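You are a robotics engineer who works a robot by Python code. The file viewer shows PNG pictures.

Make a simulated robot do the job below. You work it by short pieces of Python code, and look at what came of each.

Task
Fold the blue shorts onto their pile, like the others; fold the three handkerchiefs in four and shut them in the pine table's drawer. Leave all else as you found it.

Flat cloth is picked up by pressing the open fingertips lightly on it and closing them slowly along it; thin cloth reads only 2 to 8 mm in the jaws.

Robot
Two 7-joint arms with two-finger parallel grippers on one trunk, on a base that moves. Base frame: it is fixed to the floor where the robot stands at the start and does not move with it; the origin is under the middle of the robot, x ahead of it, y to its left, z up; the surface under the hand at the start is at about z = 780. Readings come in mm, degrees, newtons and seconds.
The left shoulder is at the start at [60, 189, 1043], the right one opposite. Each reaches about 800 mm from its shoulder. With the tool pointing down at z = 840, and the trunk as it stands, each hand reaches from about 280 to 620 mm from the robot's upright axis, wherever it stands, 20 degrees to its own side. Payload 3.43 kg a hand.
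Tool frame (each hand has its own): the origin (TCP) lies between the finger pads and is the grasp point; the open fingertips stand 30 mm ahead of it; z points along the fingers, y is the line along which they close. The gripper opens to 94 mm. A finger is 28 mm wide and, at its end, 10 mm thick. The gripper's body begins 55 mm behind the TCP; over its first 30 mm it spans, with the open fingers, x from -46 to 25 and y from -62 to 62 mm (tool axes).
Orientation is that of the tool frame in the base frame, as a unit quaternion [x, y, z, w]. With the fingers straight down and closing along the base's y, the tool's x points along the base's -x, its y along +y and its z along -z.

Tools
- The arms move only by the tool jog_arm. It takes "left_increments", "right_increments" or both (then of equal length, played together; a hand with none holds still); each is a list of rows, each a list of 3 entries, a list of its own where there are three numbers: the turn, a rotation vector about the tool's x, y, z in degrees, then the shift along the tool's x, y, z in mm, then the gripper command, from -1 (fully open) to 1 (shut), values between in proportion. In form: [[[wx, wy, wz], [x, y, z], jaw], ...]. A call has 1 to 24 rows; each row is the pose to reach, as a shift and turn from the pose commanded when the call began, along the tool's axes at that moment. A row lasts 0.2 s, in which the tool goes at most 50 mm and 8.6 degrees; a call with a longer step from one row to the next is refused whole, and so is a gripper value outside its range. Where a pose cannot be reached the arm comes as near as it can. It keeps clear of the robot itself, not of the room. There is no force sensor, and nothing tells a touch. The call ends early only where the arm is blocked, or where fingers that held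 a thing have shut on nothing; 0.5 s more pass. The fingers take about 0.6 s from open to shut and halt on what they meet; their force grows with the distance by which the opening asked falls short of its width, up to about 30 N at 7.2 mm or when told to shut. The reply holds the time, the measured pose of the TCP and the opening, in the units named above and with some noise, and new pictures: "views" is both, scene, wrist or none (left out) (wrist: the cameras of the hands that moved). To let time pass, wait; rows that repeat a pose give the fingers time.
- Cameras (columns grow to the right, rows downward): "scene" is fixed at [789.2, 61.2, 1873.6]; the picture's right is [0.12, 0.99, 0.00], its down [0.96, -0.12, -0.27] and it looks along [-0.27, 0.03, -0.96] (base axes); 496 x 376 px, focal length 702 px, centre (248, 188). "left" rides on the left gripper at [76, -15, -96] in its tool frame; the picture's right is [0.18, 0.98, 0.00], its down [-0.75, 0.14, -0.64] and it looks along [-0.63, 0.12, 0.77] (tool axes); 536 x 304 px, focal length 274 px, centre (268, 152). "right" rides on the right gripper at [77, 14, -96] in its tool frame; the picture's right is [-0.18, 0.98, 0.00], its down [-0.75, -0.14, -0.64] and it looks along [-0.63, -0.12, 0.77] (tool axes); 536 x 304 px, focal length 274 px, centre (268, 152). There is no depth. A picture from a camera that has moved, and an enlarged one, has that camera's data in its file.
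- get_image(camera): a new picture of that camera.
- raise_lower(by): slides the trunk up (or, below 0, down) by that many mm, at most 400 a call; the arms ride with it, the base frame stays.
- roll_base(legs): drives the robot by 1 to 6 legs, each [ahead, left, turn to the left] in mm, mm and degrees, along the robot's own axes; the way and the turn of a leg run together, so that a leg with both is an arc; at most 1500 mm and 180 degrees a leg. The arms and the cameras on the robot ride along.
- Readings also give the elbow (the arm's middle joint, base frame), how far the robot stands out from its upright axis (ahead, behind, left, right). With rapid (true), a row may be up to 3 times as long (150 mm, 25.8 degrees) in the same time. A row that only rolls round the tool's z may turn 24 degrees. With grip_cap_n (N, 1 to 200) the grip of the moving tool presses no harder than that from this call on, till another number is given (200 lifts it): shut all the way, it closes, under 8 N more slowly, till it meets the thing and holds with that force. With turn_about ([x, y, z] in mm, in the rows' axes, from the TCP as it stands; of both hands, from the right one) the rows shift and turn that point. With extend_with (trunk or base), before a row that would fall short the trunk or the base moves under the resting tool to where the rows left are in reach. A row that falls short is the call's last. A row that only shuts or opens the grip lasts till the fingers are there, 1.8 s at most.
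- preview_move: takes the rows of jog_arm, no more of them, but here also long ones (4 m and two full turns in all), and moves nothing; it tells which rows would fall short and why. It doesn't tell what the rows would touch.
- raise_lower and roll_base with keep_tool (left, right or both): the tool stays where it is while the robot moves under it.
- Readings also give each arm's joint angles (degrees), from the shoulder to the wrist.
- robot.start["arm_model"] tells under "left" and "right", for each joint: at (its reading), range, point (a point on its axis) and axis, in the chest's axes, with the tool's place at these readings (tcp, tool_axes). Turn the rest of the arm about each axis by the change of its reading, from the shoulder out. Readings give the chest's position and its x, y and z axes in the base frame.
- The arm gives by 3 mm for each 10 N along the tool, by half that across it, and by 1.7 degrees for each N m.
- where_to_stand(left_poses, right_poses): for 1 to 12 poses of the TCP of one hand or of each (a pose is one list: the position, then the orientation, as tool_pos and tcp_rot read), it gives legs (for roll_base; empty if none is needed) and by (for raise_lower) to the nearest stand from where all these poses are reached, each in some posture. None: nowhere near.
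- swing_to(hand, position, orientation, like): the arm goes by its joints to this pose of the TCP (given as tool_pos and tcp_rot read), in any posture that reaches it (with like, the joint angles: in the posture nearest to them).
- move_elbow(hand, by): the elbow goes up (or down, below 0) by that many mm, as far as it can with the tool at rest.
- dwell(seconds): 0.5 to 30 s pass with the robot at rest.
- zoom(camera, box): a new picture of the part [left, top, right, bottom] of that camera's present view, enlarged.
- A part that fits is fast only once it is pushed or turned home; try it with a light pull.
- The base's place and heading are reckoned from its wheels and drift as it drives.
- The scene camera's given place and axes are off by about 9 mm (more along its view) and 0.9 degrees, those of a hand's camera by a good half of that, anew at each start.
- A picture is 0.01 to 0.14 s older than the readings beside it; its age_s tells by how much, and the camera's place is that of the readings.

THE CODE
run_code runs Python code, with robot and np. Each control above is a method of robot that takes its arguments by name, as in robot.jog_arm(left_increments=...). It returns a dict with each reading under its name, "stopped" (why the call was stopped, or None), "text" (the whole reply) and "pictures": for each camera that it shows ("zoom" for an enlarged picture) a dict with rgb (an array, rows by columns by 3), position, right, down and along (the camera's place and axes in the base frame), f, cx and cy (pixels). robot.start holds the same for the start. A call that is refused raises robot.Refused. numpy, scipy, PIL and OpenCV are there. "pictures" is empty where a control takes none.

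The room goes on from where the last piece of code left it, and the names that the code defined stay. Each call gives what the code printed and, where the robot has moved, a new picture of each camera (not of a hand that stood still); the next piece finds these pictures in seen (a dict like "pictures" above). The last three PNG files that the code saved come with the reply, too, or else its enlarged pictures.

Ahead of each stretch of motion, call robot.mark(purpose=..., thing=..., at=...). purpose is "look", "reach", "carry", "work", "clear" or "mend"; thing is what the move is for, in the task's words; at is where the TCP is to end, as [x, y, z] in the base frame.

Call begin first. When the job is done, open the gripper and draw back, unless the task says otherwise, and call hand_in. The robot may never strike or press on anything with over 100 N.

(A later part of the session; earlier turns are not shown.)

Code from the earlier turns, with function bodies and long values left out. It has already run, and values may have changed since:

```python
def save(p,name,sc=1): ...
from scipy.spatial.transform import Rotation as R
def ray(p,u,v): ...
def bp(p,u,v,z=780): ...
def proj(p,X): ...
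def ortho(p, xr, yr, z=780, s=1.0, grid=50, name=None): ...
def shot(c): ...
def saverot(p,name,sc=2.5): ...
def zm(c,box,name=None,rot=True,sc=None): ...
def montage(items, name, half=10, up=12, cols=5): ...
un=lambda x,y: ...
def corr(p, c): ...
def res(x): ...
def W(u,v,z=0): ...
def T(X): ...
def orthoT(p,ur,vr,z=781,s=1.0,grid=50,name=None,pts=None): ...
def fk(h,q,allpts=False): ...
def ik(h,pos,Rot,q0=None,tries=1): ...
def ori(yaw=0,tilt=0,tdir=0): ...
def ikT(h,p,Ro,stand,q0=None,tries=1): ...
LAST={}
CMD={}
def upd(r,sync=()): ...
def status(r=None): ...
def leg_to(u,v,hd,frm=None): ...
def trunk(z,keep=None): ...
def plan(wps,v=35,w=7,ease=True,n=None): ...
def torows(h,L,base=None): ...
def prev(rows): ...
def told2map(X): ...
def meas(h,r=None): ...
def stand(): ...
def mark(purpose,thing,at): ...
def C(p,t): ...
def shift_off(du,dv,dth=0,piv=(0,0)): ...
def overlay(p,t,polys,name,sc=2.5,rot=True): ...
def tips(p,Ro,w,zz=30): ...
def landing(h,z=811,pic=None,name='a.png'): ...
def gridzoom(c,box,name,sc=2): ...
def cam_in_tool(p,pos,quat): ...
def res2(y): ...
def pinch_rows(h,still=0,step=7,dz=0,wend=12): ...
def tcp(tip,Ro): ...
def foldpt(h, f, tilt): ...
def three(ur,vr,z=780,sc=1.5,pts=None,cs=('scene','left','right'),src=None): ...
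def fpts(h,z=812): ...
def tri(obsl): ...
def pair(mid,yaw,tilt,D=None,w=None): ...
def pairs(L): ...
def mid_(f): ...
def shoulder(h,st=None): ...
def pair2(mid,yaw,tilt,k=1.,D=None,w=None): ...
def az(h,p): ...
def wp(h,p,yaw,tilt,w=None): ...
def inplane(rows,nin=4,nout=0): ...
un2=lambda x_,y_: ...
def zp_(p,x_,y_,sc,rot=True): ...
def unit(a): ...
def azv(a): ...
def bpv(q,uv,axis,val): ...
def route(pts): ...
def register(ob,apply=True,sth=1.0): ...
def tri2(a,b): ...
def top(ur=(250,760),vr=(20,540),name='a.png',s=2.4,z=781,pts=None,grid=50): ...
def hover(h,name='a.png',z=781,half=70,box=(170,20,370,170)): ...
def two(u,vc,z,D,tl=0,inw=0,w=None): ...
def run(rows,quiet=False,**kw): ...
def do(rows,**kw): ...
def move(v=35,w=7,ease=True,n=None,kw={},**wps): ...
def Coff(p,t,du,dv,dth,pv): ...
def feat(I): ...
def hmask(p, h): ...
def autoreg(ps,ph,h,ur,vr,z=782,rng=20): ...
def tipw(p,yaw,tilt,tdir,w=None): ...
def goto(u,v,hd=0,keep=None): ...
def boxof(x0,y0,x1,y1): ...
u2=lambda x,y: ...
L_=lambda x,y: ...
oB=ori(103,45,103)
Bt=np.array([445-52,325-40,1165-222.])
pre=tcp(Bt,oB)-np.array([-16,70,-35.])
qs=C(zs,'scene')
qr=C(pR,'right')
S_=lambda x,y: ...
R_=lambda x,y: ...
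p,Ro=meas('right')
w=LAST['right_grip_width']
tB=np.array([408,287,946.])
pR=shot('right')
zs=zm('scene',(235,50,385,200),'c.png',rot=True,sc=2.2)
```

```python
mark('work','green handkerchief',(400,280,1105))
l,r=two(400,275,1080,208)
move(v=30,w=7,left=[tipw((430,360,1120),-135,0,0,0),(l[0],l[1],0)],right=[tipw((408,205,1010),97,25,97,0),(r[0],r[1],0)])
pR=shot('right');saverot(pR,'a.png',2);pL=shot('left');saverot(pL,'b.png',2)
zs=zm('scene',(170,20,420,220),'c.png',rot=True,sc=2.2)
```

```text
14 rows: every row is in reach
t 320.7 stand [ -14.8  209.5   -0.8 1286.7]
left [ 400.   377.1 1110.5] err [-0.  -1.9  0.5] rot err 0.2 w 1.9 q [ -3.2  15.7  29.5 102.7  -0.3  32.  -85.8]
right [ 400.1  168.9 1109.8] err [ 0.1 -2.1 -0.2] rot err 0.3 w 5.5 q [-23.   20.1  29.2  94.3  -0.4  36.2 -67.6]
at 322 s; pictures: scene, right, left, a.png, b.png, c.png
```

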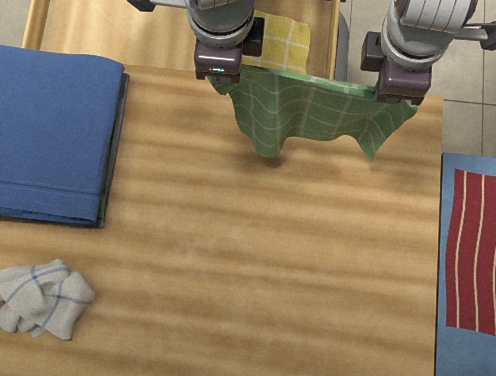

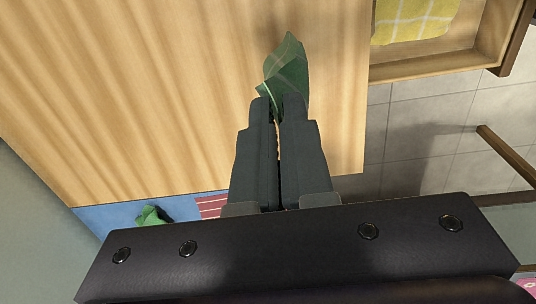

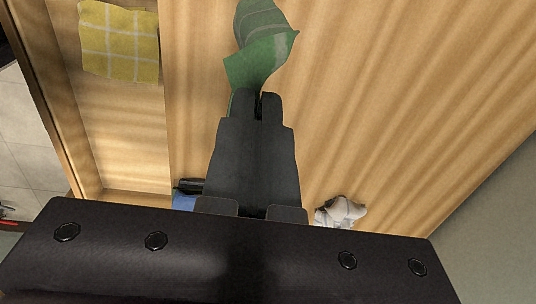

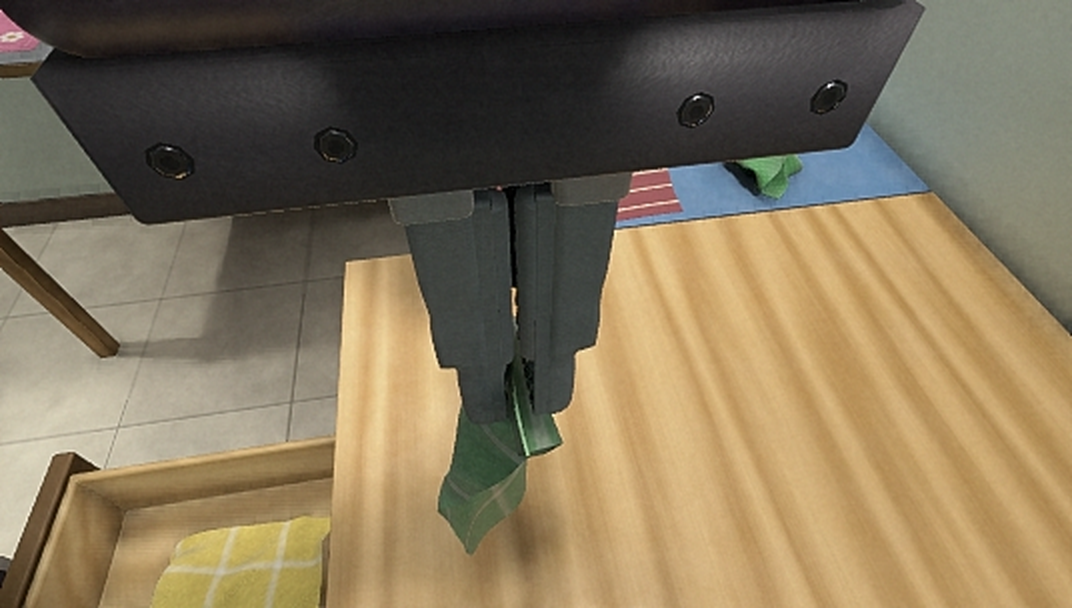

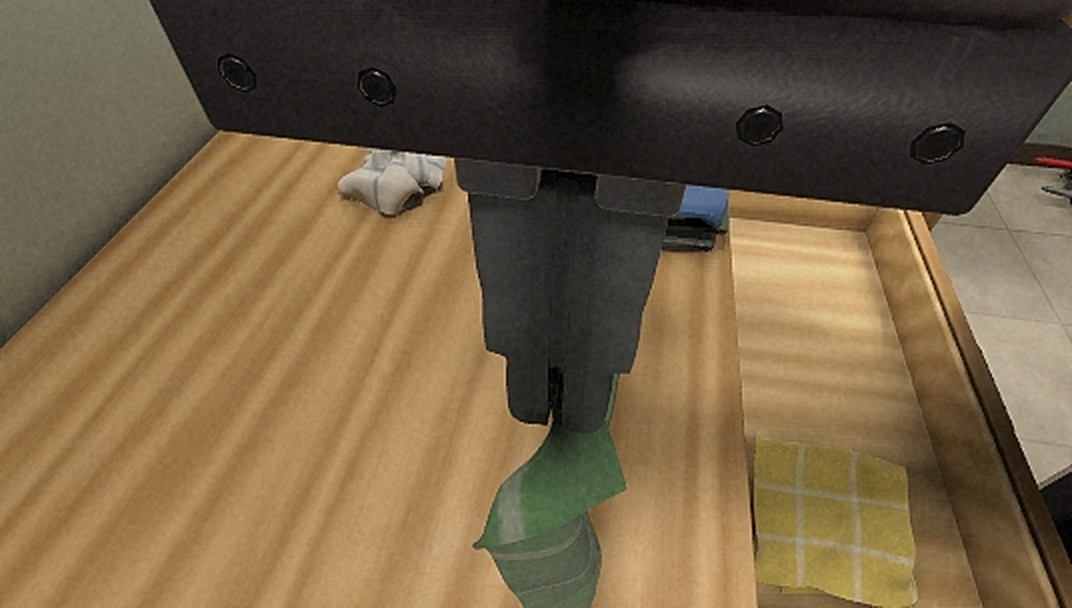

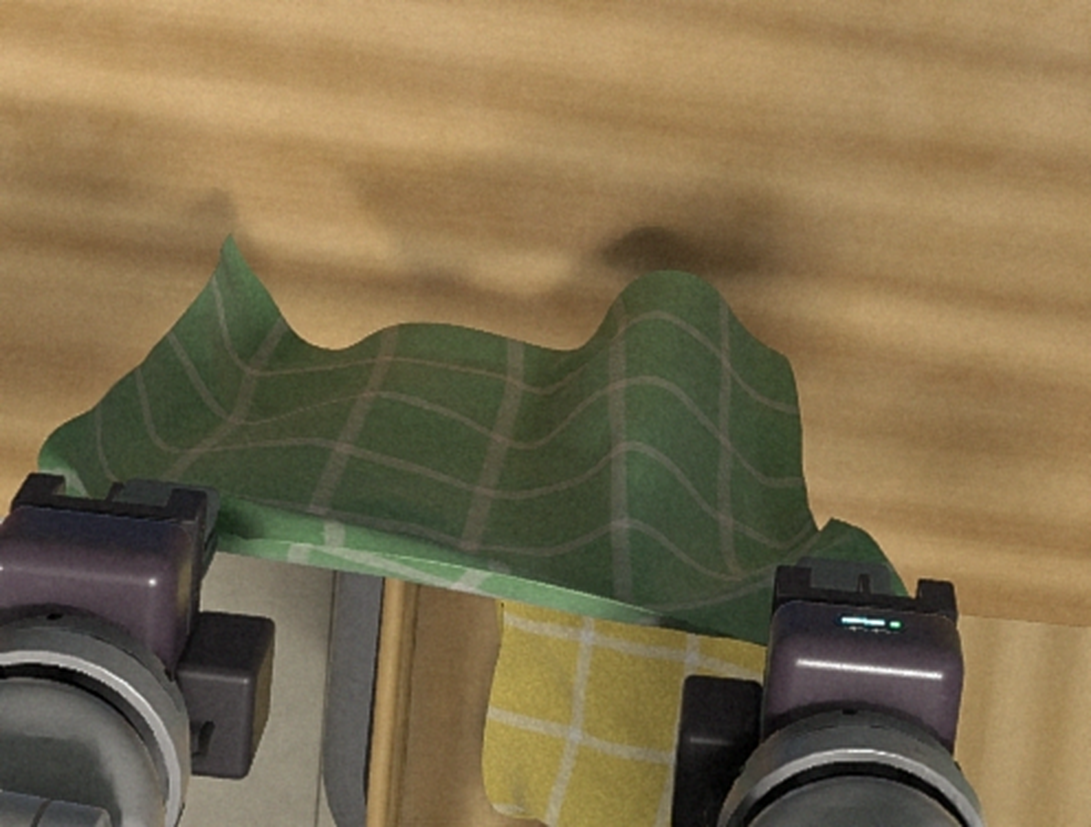

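```python
zs2=zm('scene',(290,50,430,150),'a.png',rot=True,sc=2.4)
zr2=zm('right',(230,20,330,130),'b.png',sc=2)
zl2=zm('left',(200,0,320,125),'c.png',sc=2)
```

```text
at 327 s; pictures: a.png, b.png, c.png
```

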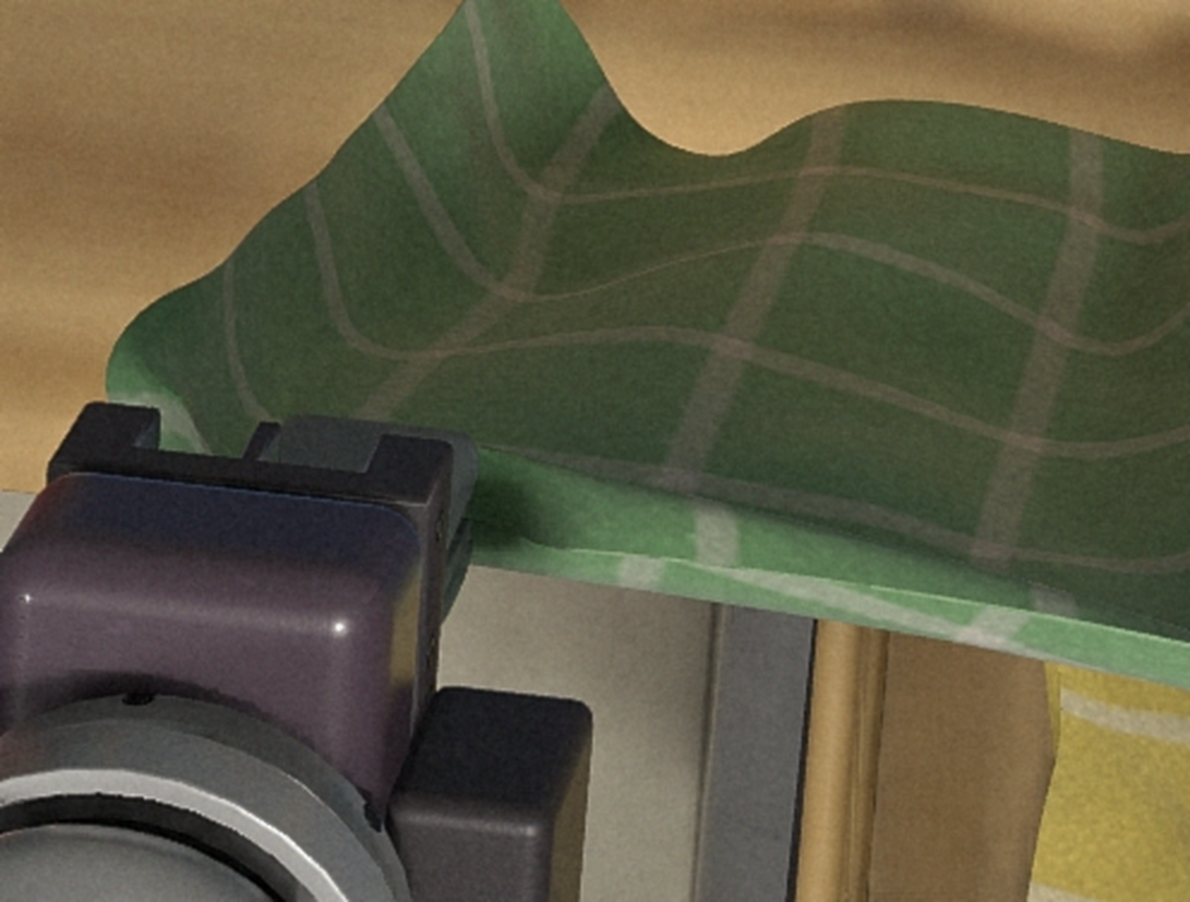

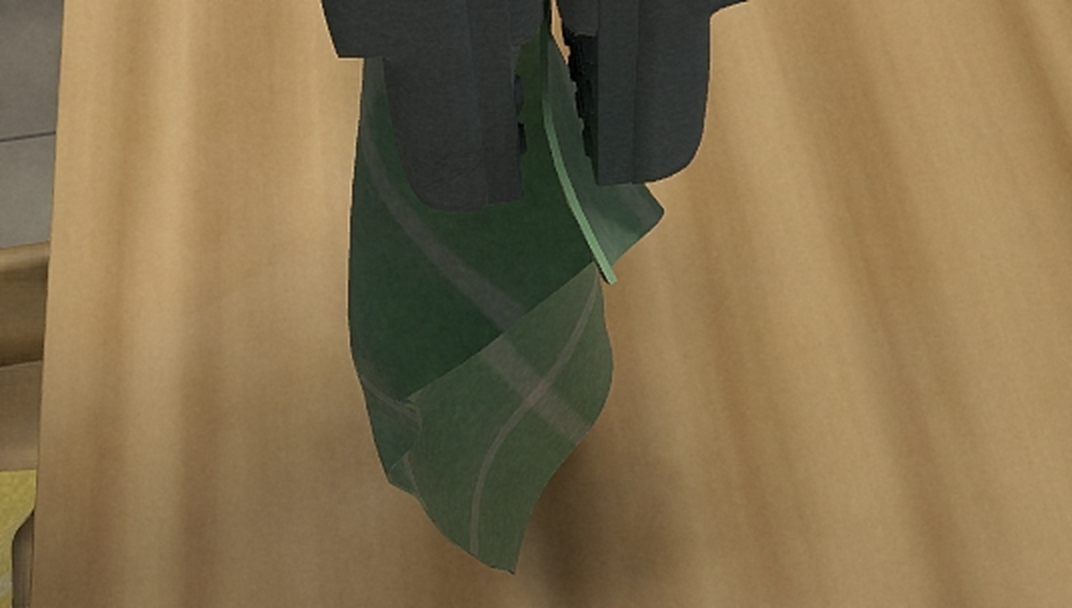

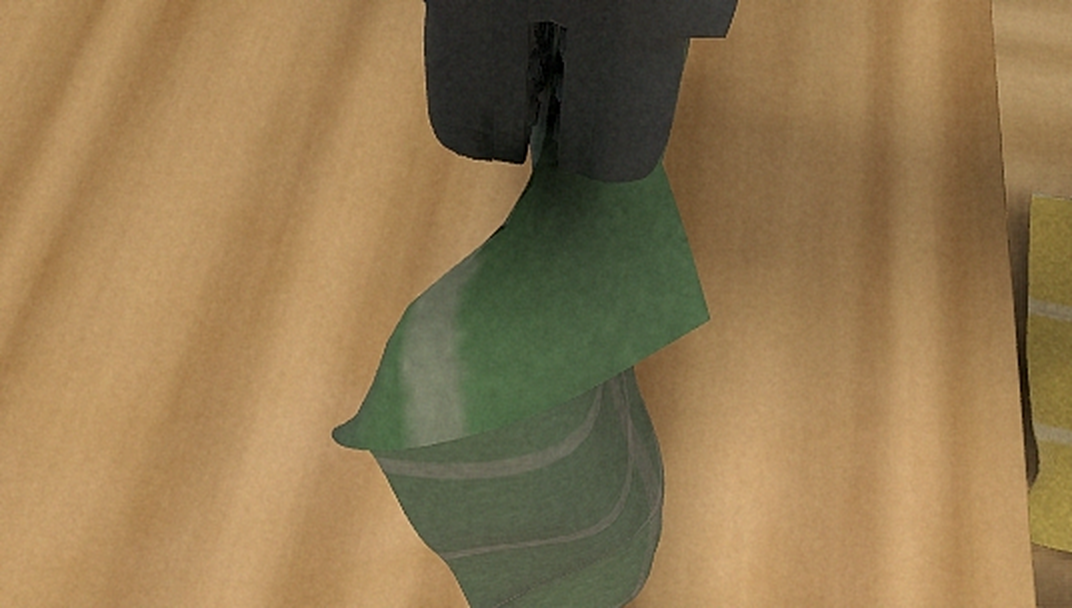

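```python
D=205
pts=[two(500,270,1072,D,8),two(592,265,1040,D,15),two(570,265,1005,D,15),two(485,265,945,D,8),two(405,265,895,D,0),two(345,265,855,D,0)]
mark('work','green handkerchief',(345,265,885))
move(v=[35,35,22,25,25,22],w=7,left=[(a[0][0],a[0][1],0) for a in pts],right=[(a[1][0],a[1][1],0) for a in pts])
zt=top((270,640),(80,460),'a.png',s=2.6)
```

```text
20 rows: every row is in reach
t 331.5 stand [ -14.8  209.5   -0.8 1286.7]
left [344.8 366.1 884.8] err [-0.2 -1.4 -0.2] rot err 0.5 w 1.9 q [ -6.   41.7  52.   85.7  -5.4   0.6 -78.2]
right [345.1 161.2 884.6] err [ 0.1 -1.3 -0.4] rot err 0.2 w 5.5 q [-25.3  49.9  38.8  87.8  -1.5   3.3 -64.1]
at 332 s; pictures: scene, right, left, a.png
```

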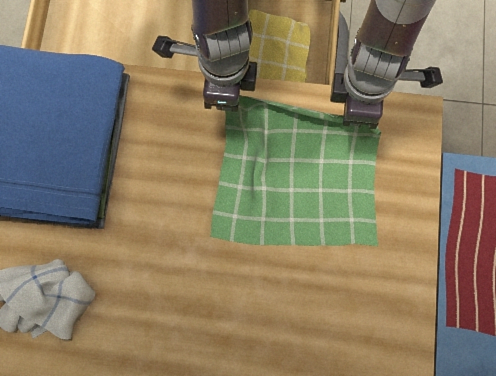

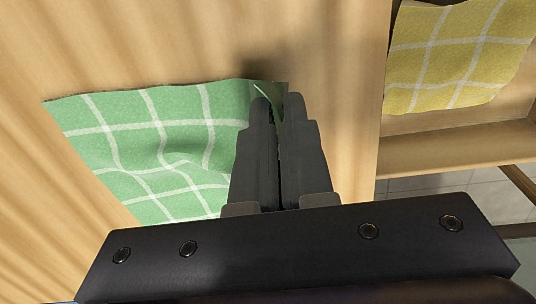

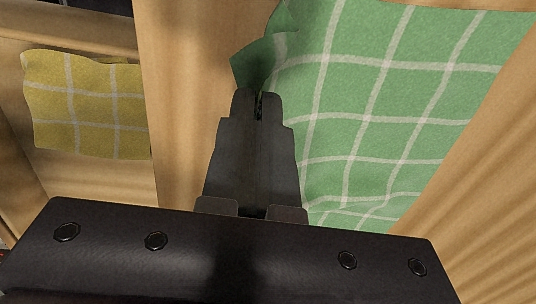

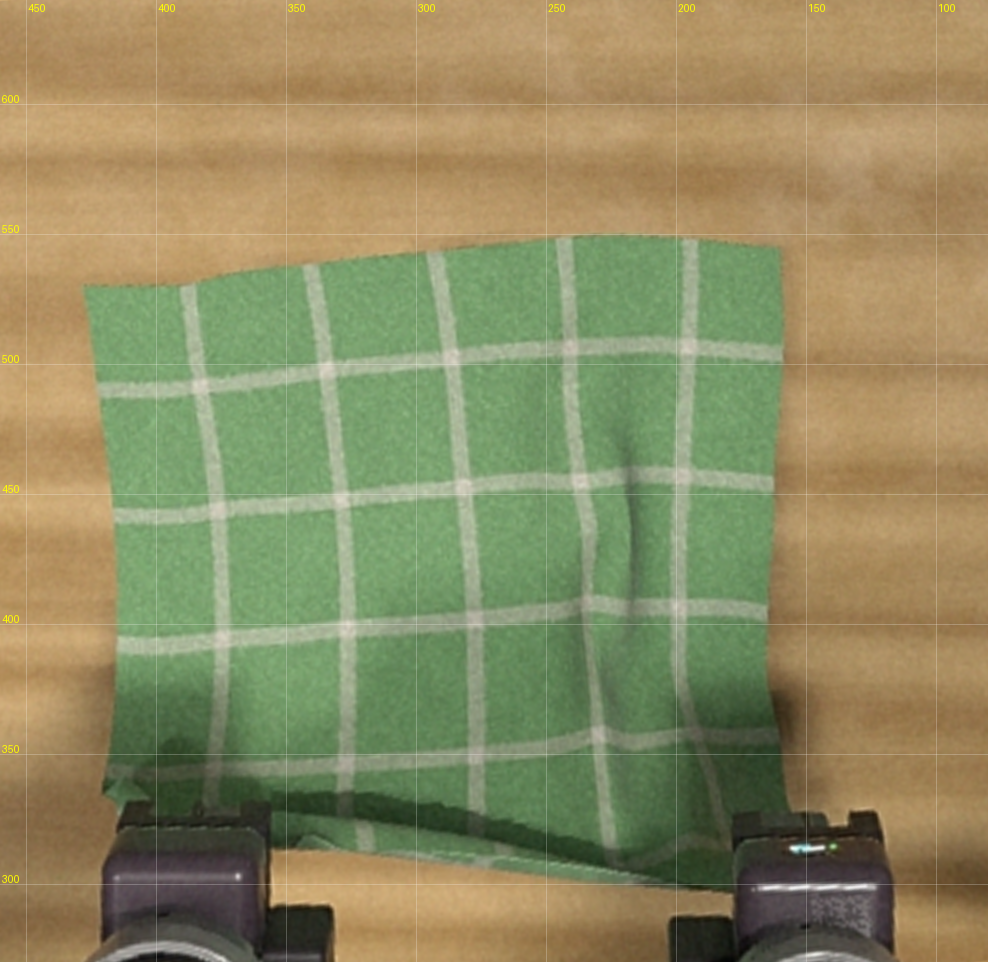

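```python
def twoT(L,Rr,tl=0,sL=0,sR=0,w=0,yw=0):
    M=R.from_rotvec([0,0,np.radians(yw)]).as_matrix()@R.from_rotvec([0,-np.radians(tl),0]).as_matrix()
    a=M@ori(-90,sL,-90);b=M@ori(90,sR,-90)
    return (tcp(L,a),a,w),(tcp(Rr,b),b,w)
def mv2(pts,**k): return move(left=[a[0] for a in pts],right=[a[1] for a in pts],**k)
pts=[twoT((395,375,897),(402,169,902),0,2,4),twoT((440,384,932),(450,174,940),0,12,18),twoT((455,387,945),(466,174,955),0,20,30)]
rows=plan({'left':[a[0] for a in pts],'right':[a[1] for a in pts]},20,5)
st=stand()
for h in rows:
    q=LAST[h+'_joint angles']
    for a in rows[h]:
        q,e=ikT(h,a[0],a[1],st,q0=q);print(h,np.round(q),round(e,1))
print(prev(rows)['text'][:300])
```

```text
left [ -4.  38.  57.  82.   5.   3. -90.] 0.0
left [ -4.  37.  56.  80.   7.   6. -93.] 0.0
left [ -3.  36.  55.  80.   8.   9. -95.] 0.0
left [ -2.  35.  54.  79.   9.  12. -96.] 0.0
left [   0.   34.   54.   76.   14.   16. -103.] 0.0
left [   3.   34.   53.   73.   20.   21. -111.] 0.0
left [   5.   34.   52.   71.   24.   26. -116.] 0.0
left [   7.   35.   52.   68.   28.   30. -121.] 0.0
left [   9.   35.   51.   66.   31.   33. -125.] 0.0
left [  10.   36.   51.   65.   33.   36. -128.] 0.0
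left [  11.   36.   51.   64.   34.   37. -129.] 0.0
right [-26.  49.  38.  87.  -5.   6. -60.] 0.0
right [-26.  49.  37.  85.  -8.  10. -57.] 0.0
right [-26.  48.  35.  84. -10.  14. -56.] 0.0
right [-26.  48.  34.  82. -11.  18. -55.] 0.0
right [-27.  49.  32.  79. -15.  24. -51.] 0.0
right [-28.  51.  29.  75. -19.  32. -46.] 0.0
right [-29.  53.  26.  71. -22.  40. -44.] 0.0
right [-31.  56.  23.  67. -24.  46. -41.] 0.0
right [-32.  60.  21.  63. -27.  53. -40.] 0.0
right [-33.  76. -12.  80. -29.  55. -37.] 0.8
right [-33.  77. -12.  81. -31.  55. -35.] 5.2
11 rows: every row is in reach
every row is in reach
at 335 s; pictures: scene
```

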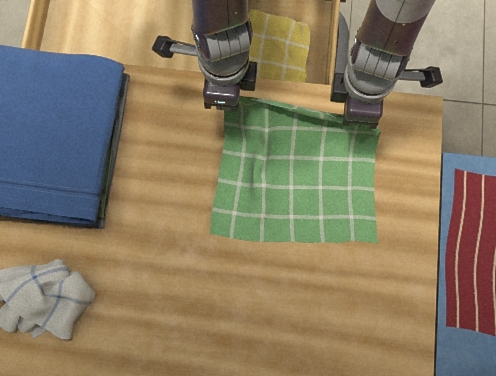

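```python
pts=[twoT((395,375,897),(402,169,902),2,2,4),twoT((440,384,932),(450,174,940),8,12,17),twoT((455,387,943),(466,175,953),12,20,27)]
mark('work','green handkerchief',(450,280,975))
mv2(pts,v=20,w=5)
zt=top((270,640),(80,460),'a.png',s=2.6)
pR=shot('right');saverot(pR,'b.png',2);pL=shot('left');saverot(pL,'c.png',2)
```

```text
11 rows: every row is in reach
t 339.2 stand [ -14.8  209.5   -0.8 1283.1]
left [448.3 394.9 970.7] err [-0.8 -2.3  0.1] rot err 0.3 w 1.9 q [  10.7   26.3   61.6   69.4   58.    25.9 -156. ]
right [460.2 186.2 979.1] err [-0.3 -2.4 -0. ] rot err 0.2 w 5.5 q [-34.8  50.8  31.8  65.3 -41.5  46.8 -20.2]
at 341 s; pictures: scene, right, left, a.png, b.png, c.png
```

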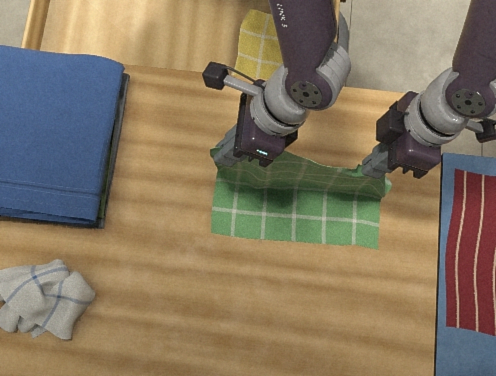

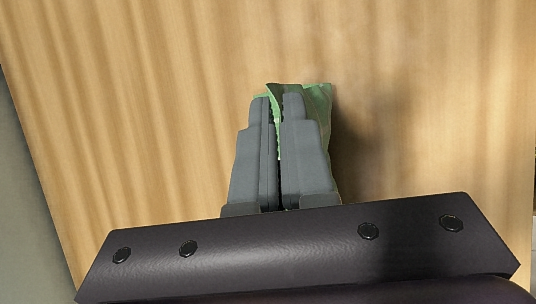

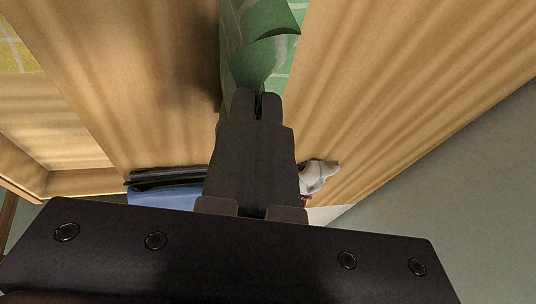

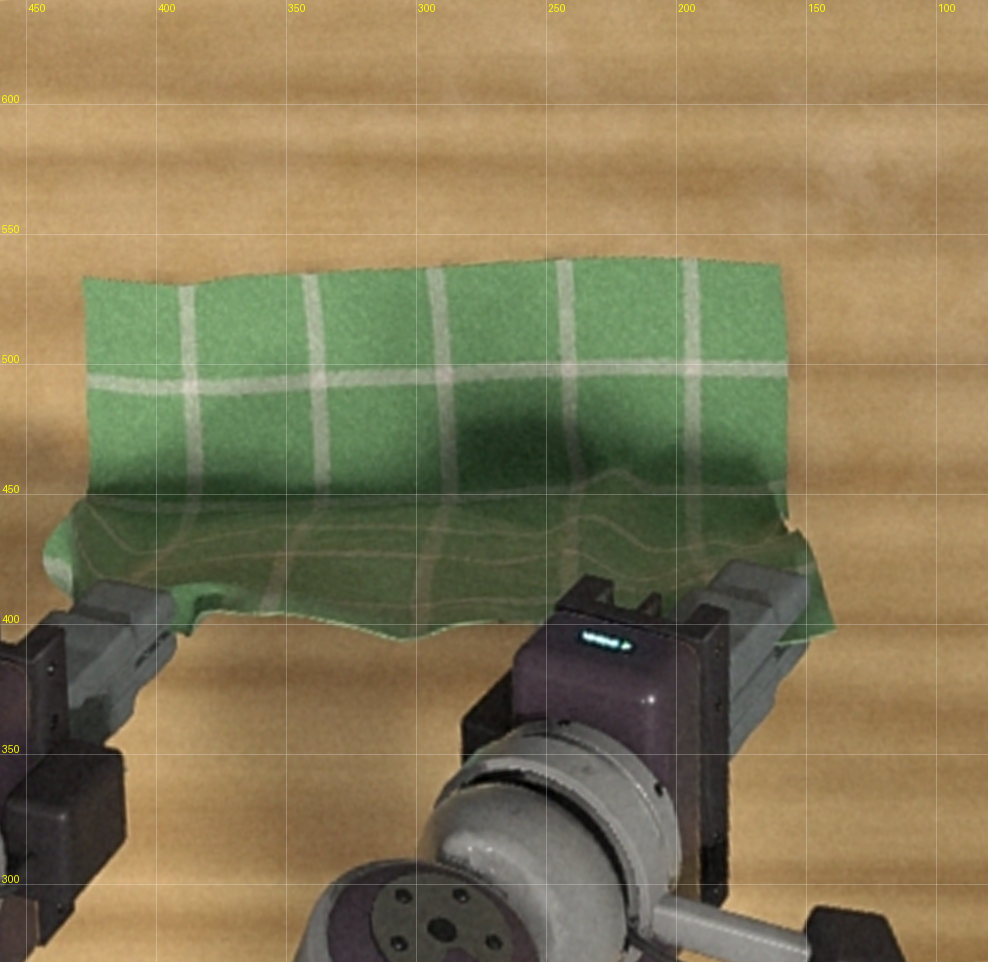

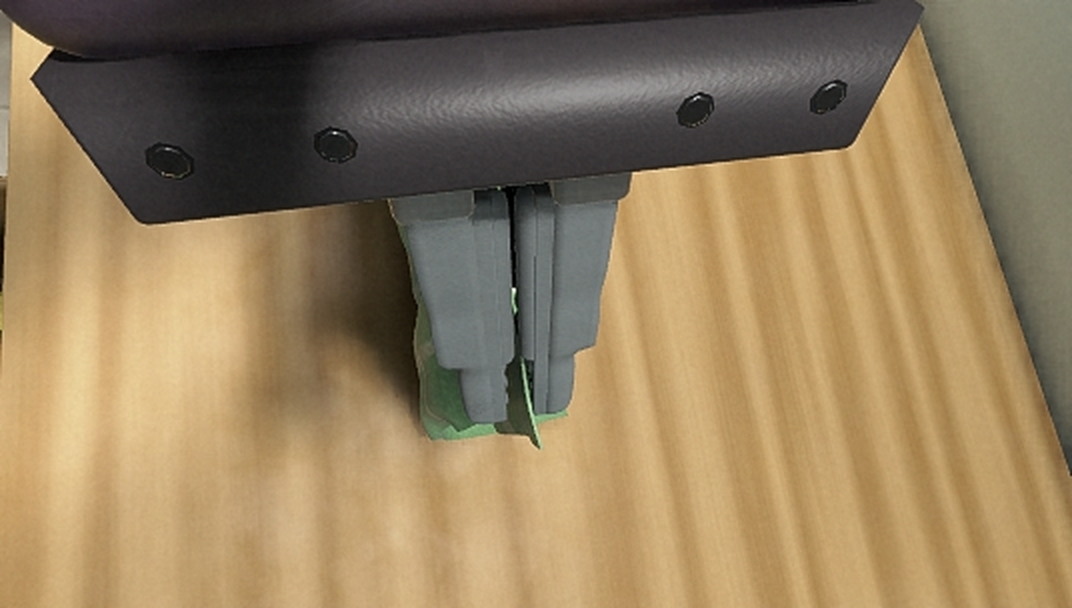

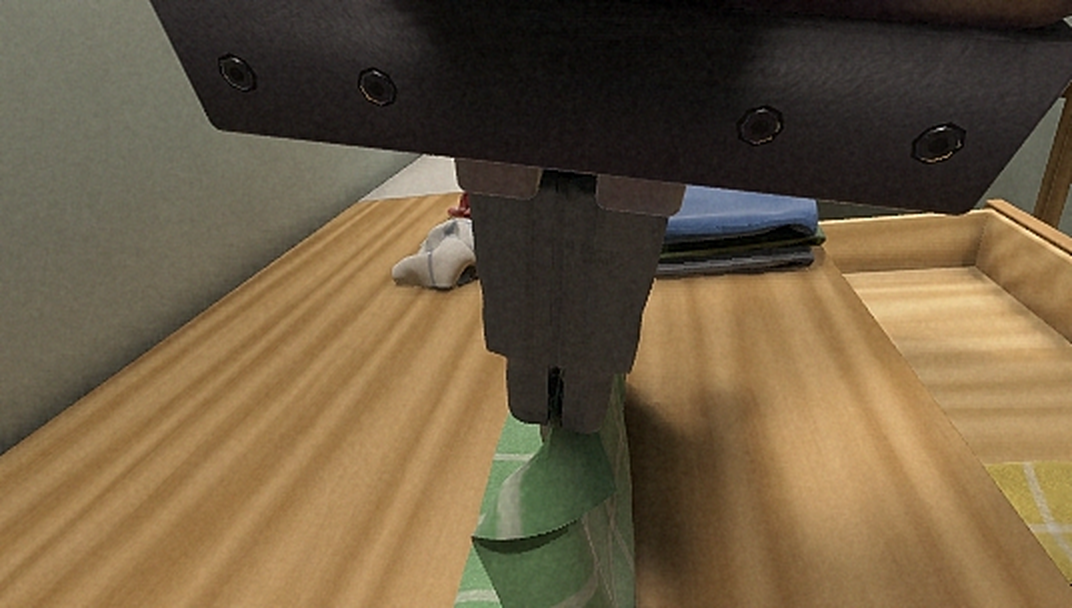

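```python
def two2(L,Rr,tlL,sL,tlR,sR,w=0):
    return twoT(L,Rr,tlL,sL,0,w)[0],twoT(L,Rr,tlR,0,sR,w)[1]
pts=[two2((438,388,903),(445,177,908),5,16,10,26),two2((448,389,867),(455,178,870),2,14,10,25),two2((478,390,836),(485,179,838),3,13,10,25),two2((501,390,806),(507,179,807),6,12,10,24),two2((507,390,791),(513,179,791),7,12,10,24)]
rows=plan({'left':[a[0] for a in pts],'right':[a[1] for a in pts]},[20,18,16,14,10],5)
def iks(rows,step=1):
    st=stand()
    for h in rows:
        q=LAST[h+'_joint angles']
        for i,a in enumerate(rows[h]):
            q,e=ikT(h,a[0],a[1],st,q0=q)
            if i%step==0 or i==len(rows[h])-1:print(h,np.round(q),round(e,1))
iks(rows,2)
print(prev(rows)['text'][:300])
```

```text
left [  11.   28.   61.   70.   56.   25. -155.] 0.0
left [  10.   37.   54.   70.   47.   23. -144.] 0.0
left [   8.   47.   48.   67.   40.   23. -136.] 0.0
left [   7.   55.   43.   62.   37.   23. -131.] 0.0
left [   7.   62.   39.   57.   34.   24. -128.] 0.0
left [   6.   67.   37.   52.   35.   23. -128.] 0.0
left [   6.   71.   36.   49.   36.   22. -129.] 0.0
left [   6.   72.   36.   48.   36.   22. -129.] 0.0
right [-36.  52.  32.  65. -41.  46. -20.] 0.0
right [-36.  56.  33.  63. -40.  44. -19.] 0.0
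right [-36.  63.  31.  58. -40.  43. -19.] 0.0
right [-34.  71.  27.  52. -39.  44. -22.] 0.0
right [-33.  80.  22.  44. -37.  46. -27.] 0.0
right [-32.  88.  16.  37. -35.  48. -31.] 0.0
right [-31.  96.  12.  32. -34.  50. -33.] 0.0
right [-31.  97.  11.  31. -34.  51. -33.] 0.0
14 rows: every row is in reach
every row is in reach
at 344 s; pictures: scene
```

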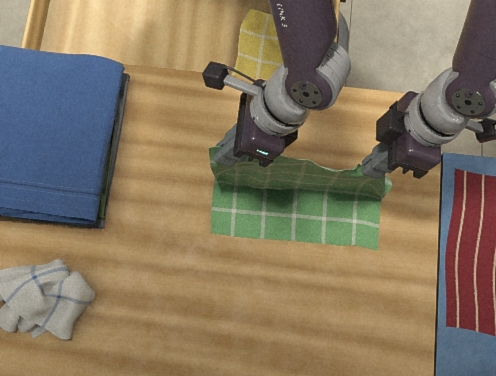

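```python
zt=top((270,640),(80,460),'a.png',s=2.6)
zr2=zm('right',(230,50,330,170),'b.png',sc=2)
r=robot.get_image(camera='right');print(r['text'][:300])
```

```text
taken
at 348 s; pictures: a.png, b.png
```

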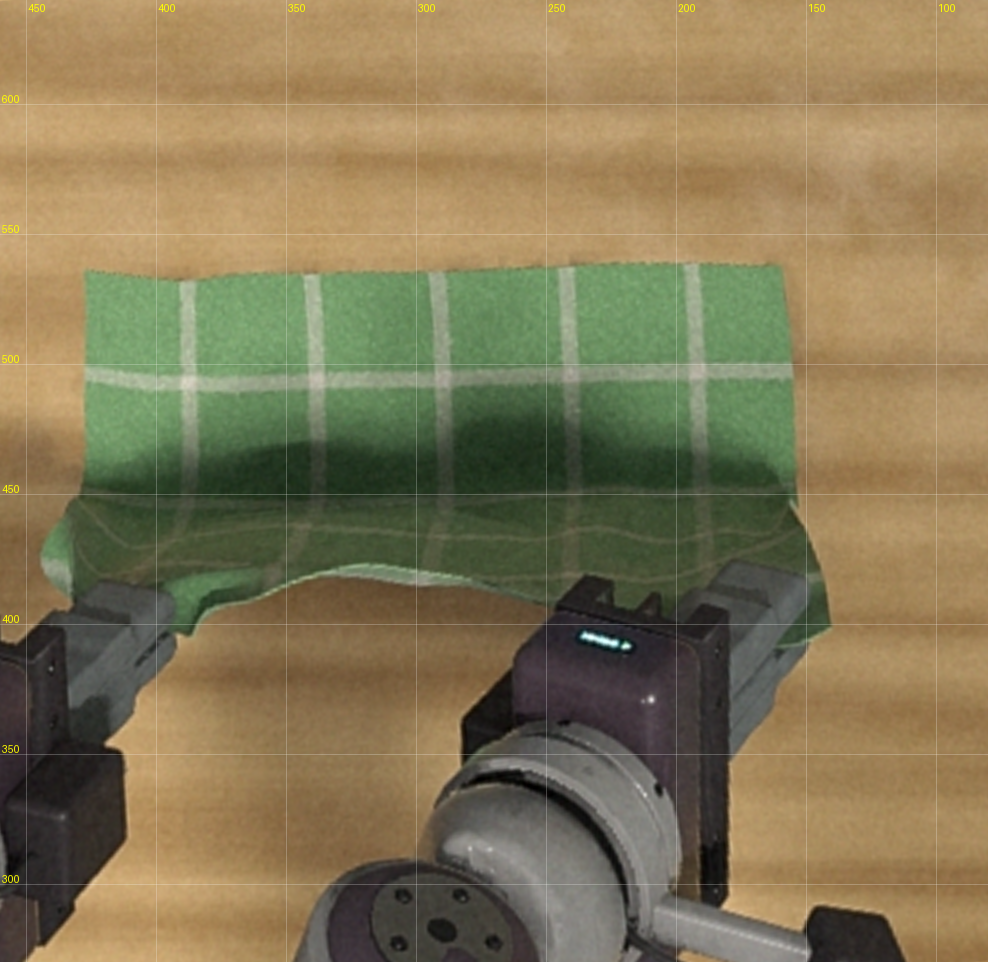

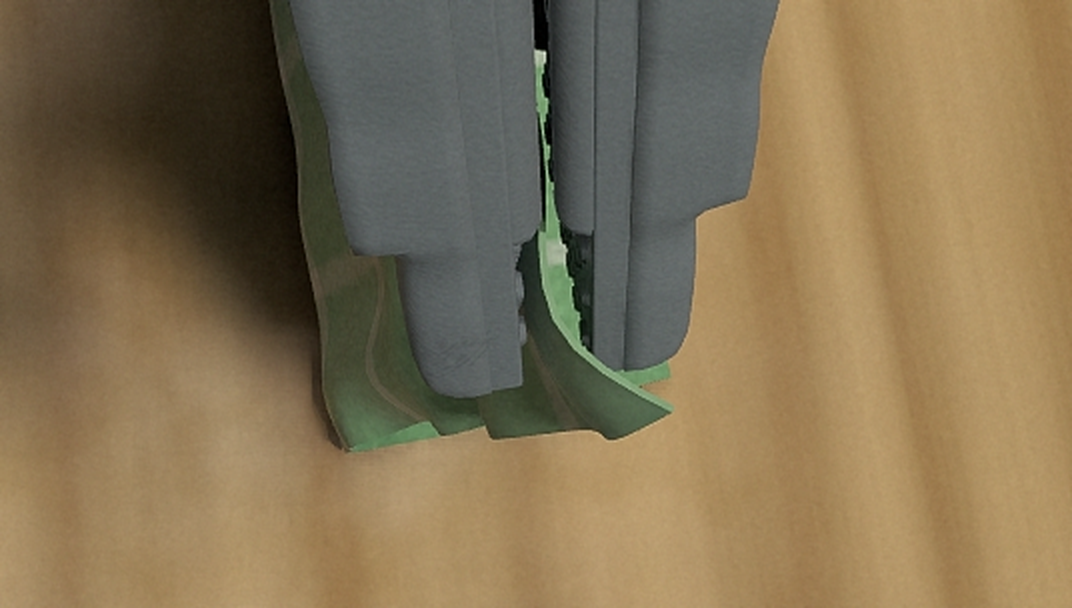

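```python
pts=[two2((438,388,903),(444,176,908),5,16,10,26),two2((448,389,867),(453,176,870),2,14,10,25),two2((478,390,836),(483,177,838),3,13,10,25),two2((502,391,806),(505,177,807),6,12,10,24),two2((509,391,791),(511,177,791),7,12,10,24)]
mark('work','green handkerchief',(505,285,820))
mv2(pts,v=[20,18,16,14,10],w=5)
zt=top((330,620),(110,470),'a.png',s=3)
pR=shot('right');saverot(pR,'b.png',2);pL=shot('left');saverot(pL,'c.png',2)
```

```text
14 rows: every row is in reach
t 352.3 stand [ -14.8  209.5   -0.8 1283.2]
left [505.4 393.9 820.2] err [-0.  -3.3  0.1] rot err 0.2 w 1.9 q [   5.4   71.4   36.4   47.8   35.3   22.2 -128. ]
right [506.1 187.6 818.2] err [-0.1 -1.6  0.2] rot err 0.2 w 5.9 q [-30.7  93.8  13.7  33.5 -35.3  48.8 -32.1]
at 354 s; pictures: scene, right, left, a.png, b.png, c.png
```

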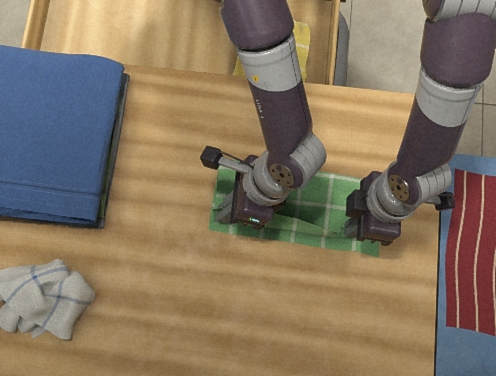

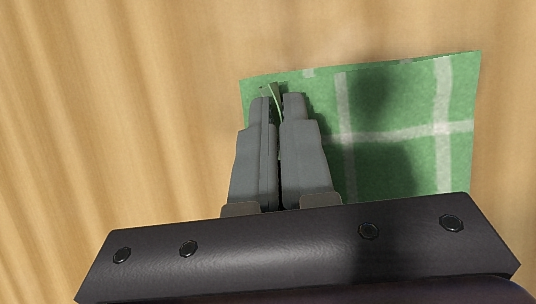

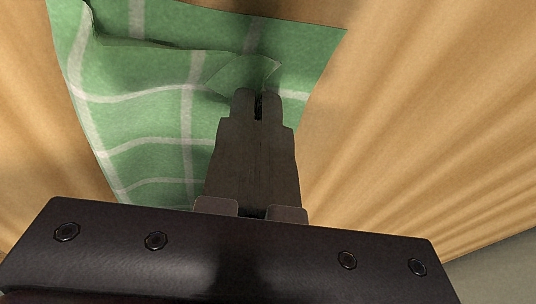

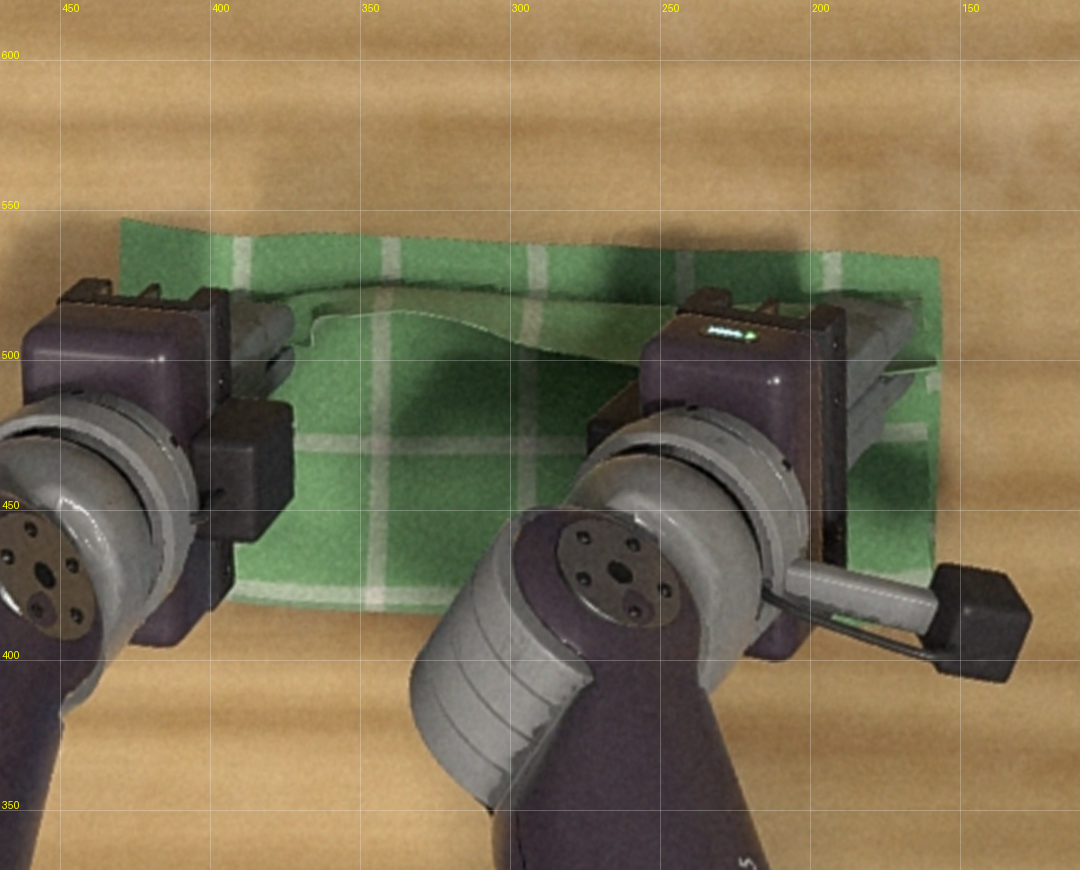

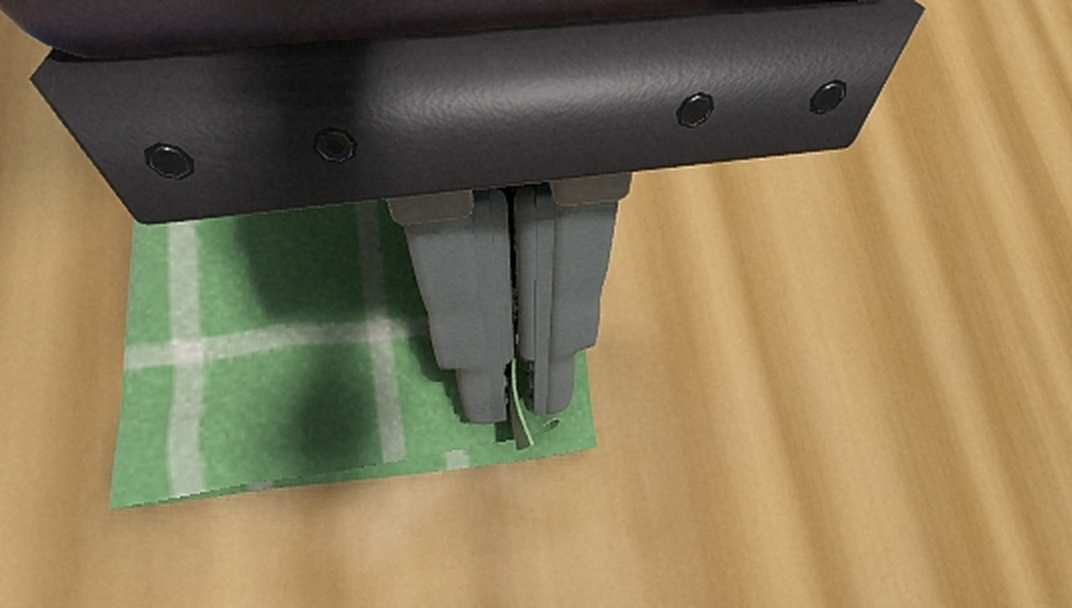

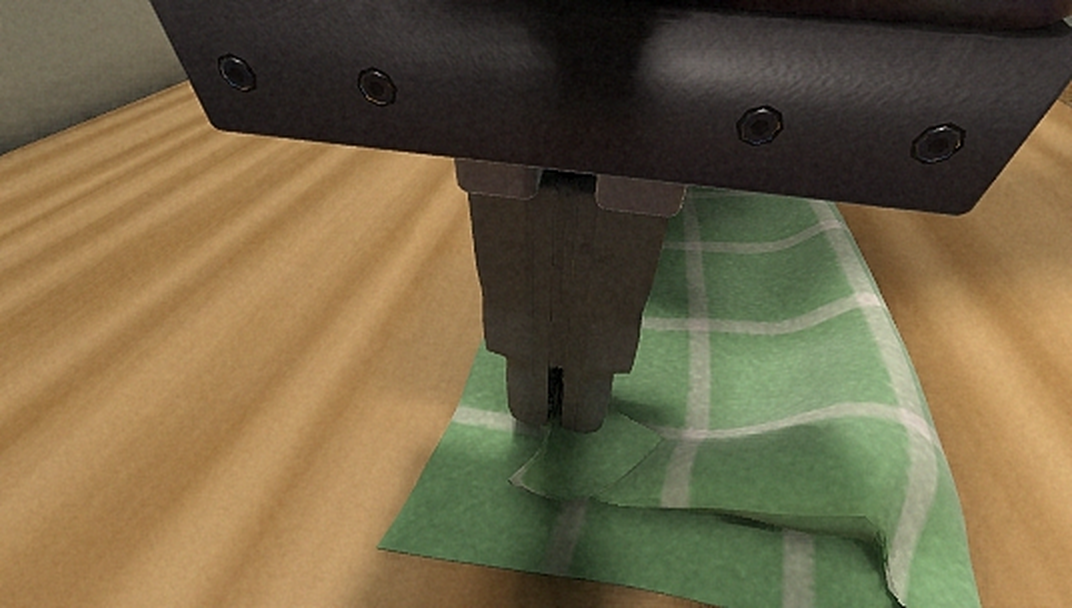

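```python
zl2=zm('left',(130,0,400,130),'a.png',sc=2.5)
orthoT(C(pL,'left'),(390,570),(300,450),z=786,s=6,grid=10,name='b.png')
```

```text
at 357 s; pictures: a.png, b.png
```

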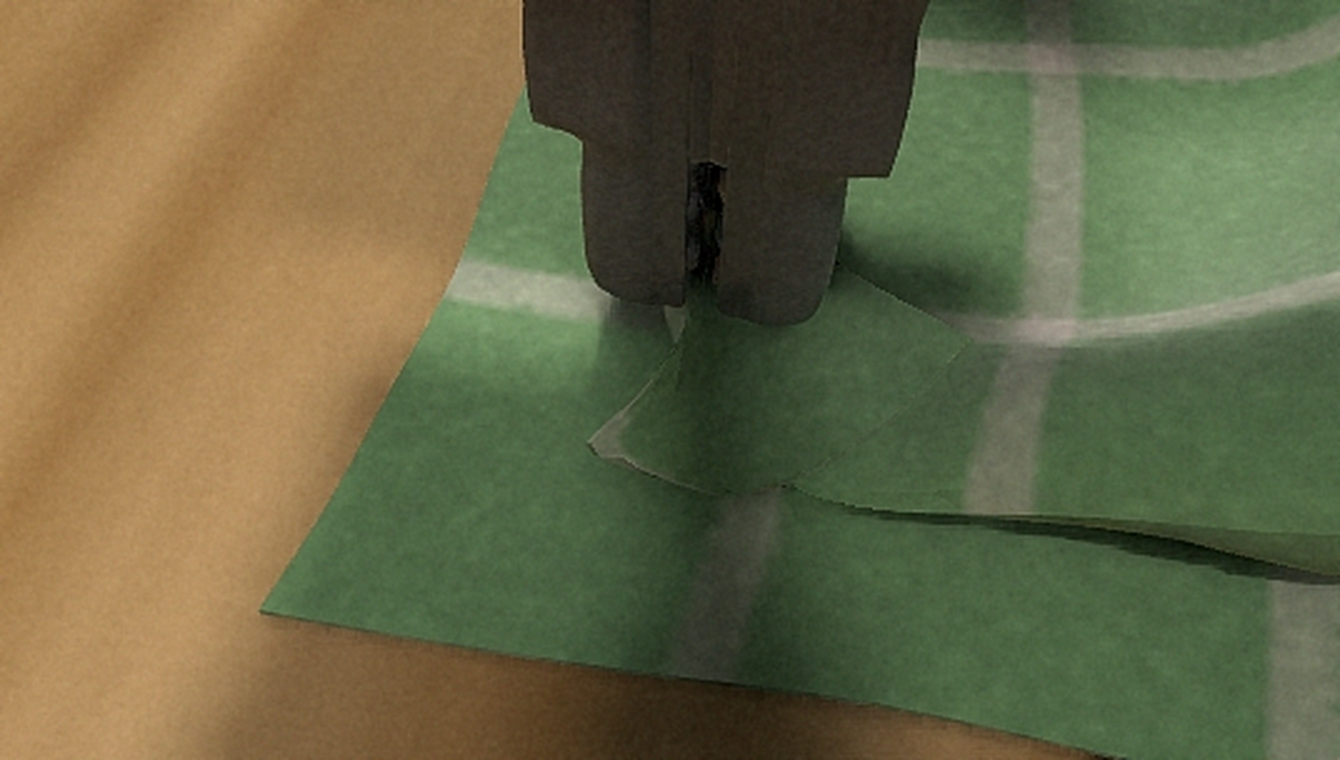

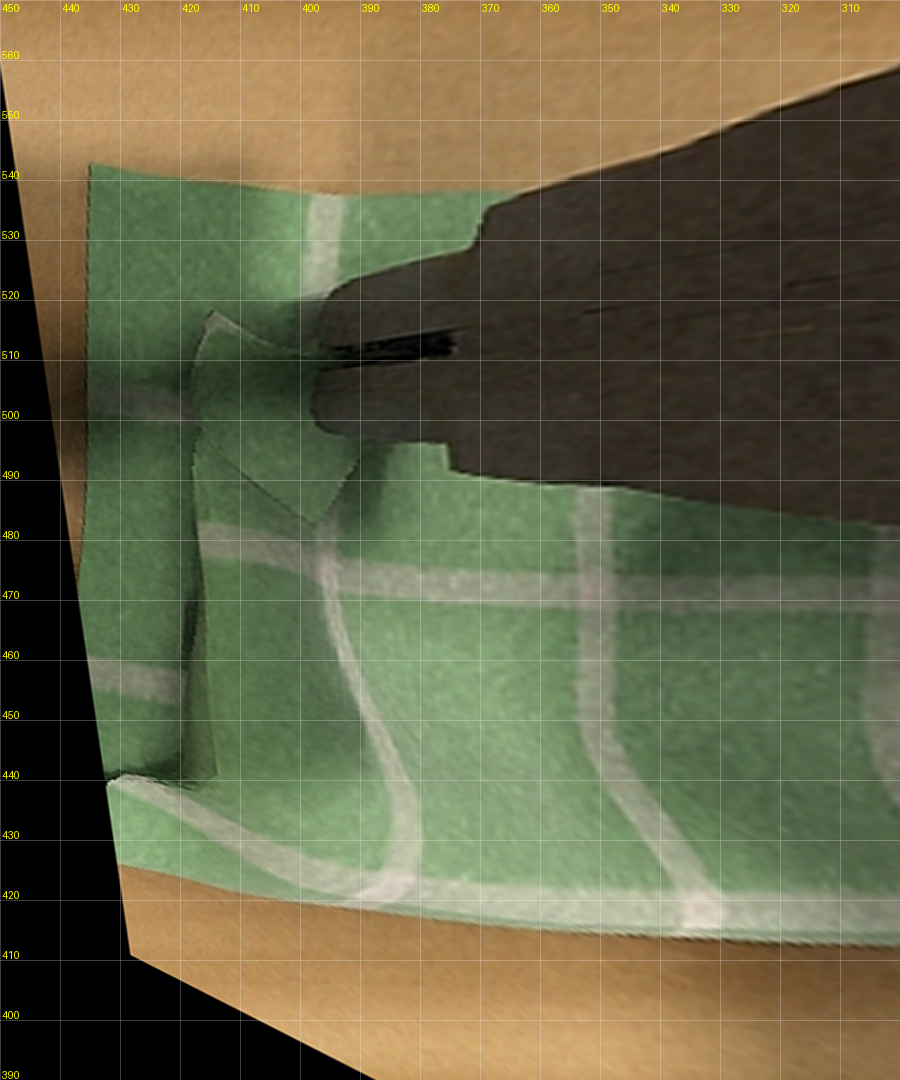

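```python
pts=[two2((497,392,815),(498,177,815),5,16,10,24),two2((468,395,858),(466,177,858),2,28,10,25),two2((456,396,868),(453,177,868),0,33,10,25),two2((468,396,838),(465,177,838),0,33,10,25),two2((487,396,808),(483,177,807),2,33,10,24),two2((494,396,794),(490,177,792),3,33,10,24)]
mark('mend','green handkerchief',(488,290,820))
rows=plan({'left':[a[0] for a in pts],'right':[a[1] for a in pts]},[16,18,10,14,14,10],5)
iks(rows,4)
do(rows)
zt=top((330,620),(110,470),'a.png',s=3)
pR=shot('right');saverot(pR,'b.png',2);pL=shot('left');saverot(pL,'c.png',2)
```

```text
left [   7.   70.   37.   48.   36.   24. -130.] 0.0
left [  15.   59.   44.   53.   46.   38. -144.] 0.0
left [  18.   65.   41.   49.   46.   46. -146.] 0.0
left [  17.   80.   33.   38.   46.   48. -144.] 0.0
left [  17.   83.   31.   36.   46.   48. -144.] 0.0
right [-31.  92.  14.  35. -35.  49. -32.] 0.0
right [-34.  70.  27.  52. -39.  43. -22.] 0.0
right [-35.  70.  29.  53. -40.  43. -20.] 0.0
right [-33.  85.  20.  41. -38.  45. -26.] 0.0
right [-33.  89.  18.  39. -37.  46. -27.] 0.0
15 rows: every row is in reach
t 361.4 stand [ -14.8  209.5   -0.8 1283.3]
left [492.1 409.8 820.3] err [-0.6 -2.5  1.2] rot err 0.4 w 1.9 q [  16.1   81.7   32.6   35.4   46.1   48.  -143.4]
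right [485.1 187.2 819.1] err [-0.1 -2.   0.1] rot err 0.2 w 5.5 q [-31.8  87.8  19.4  38.9 -37.5  45.2 -27.3]
at 363 s; pictures: scene, right, left, a.png, b.png, c.png
```

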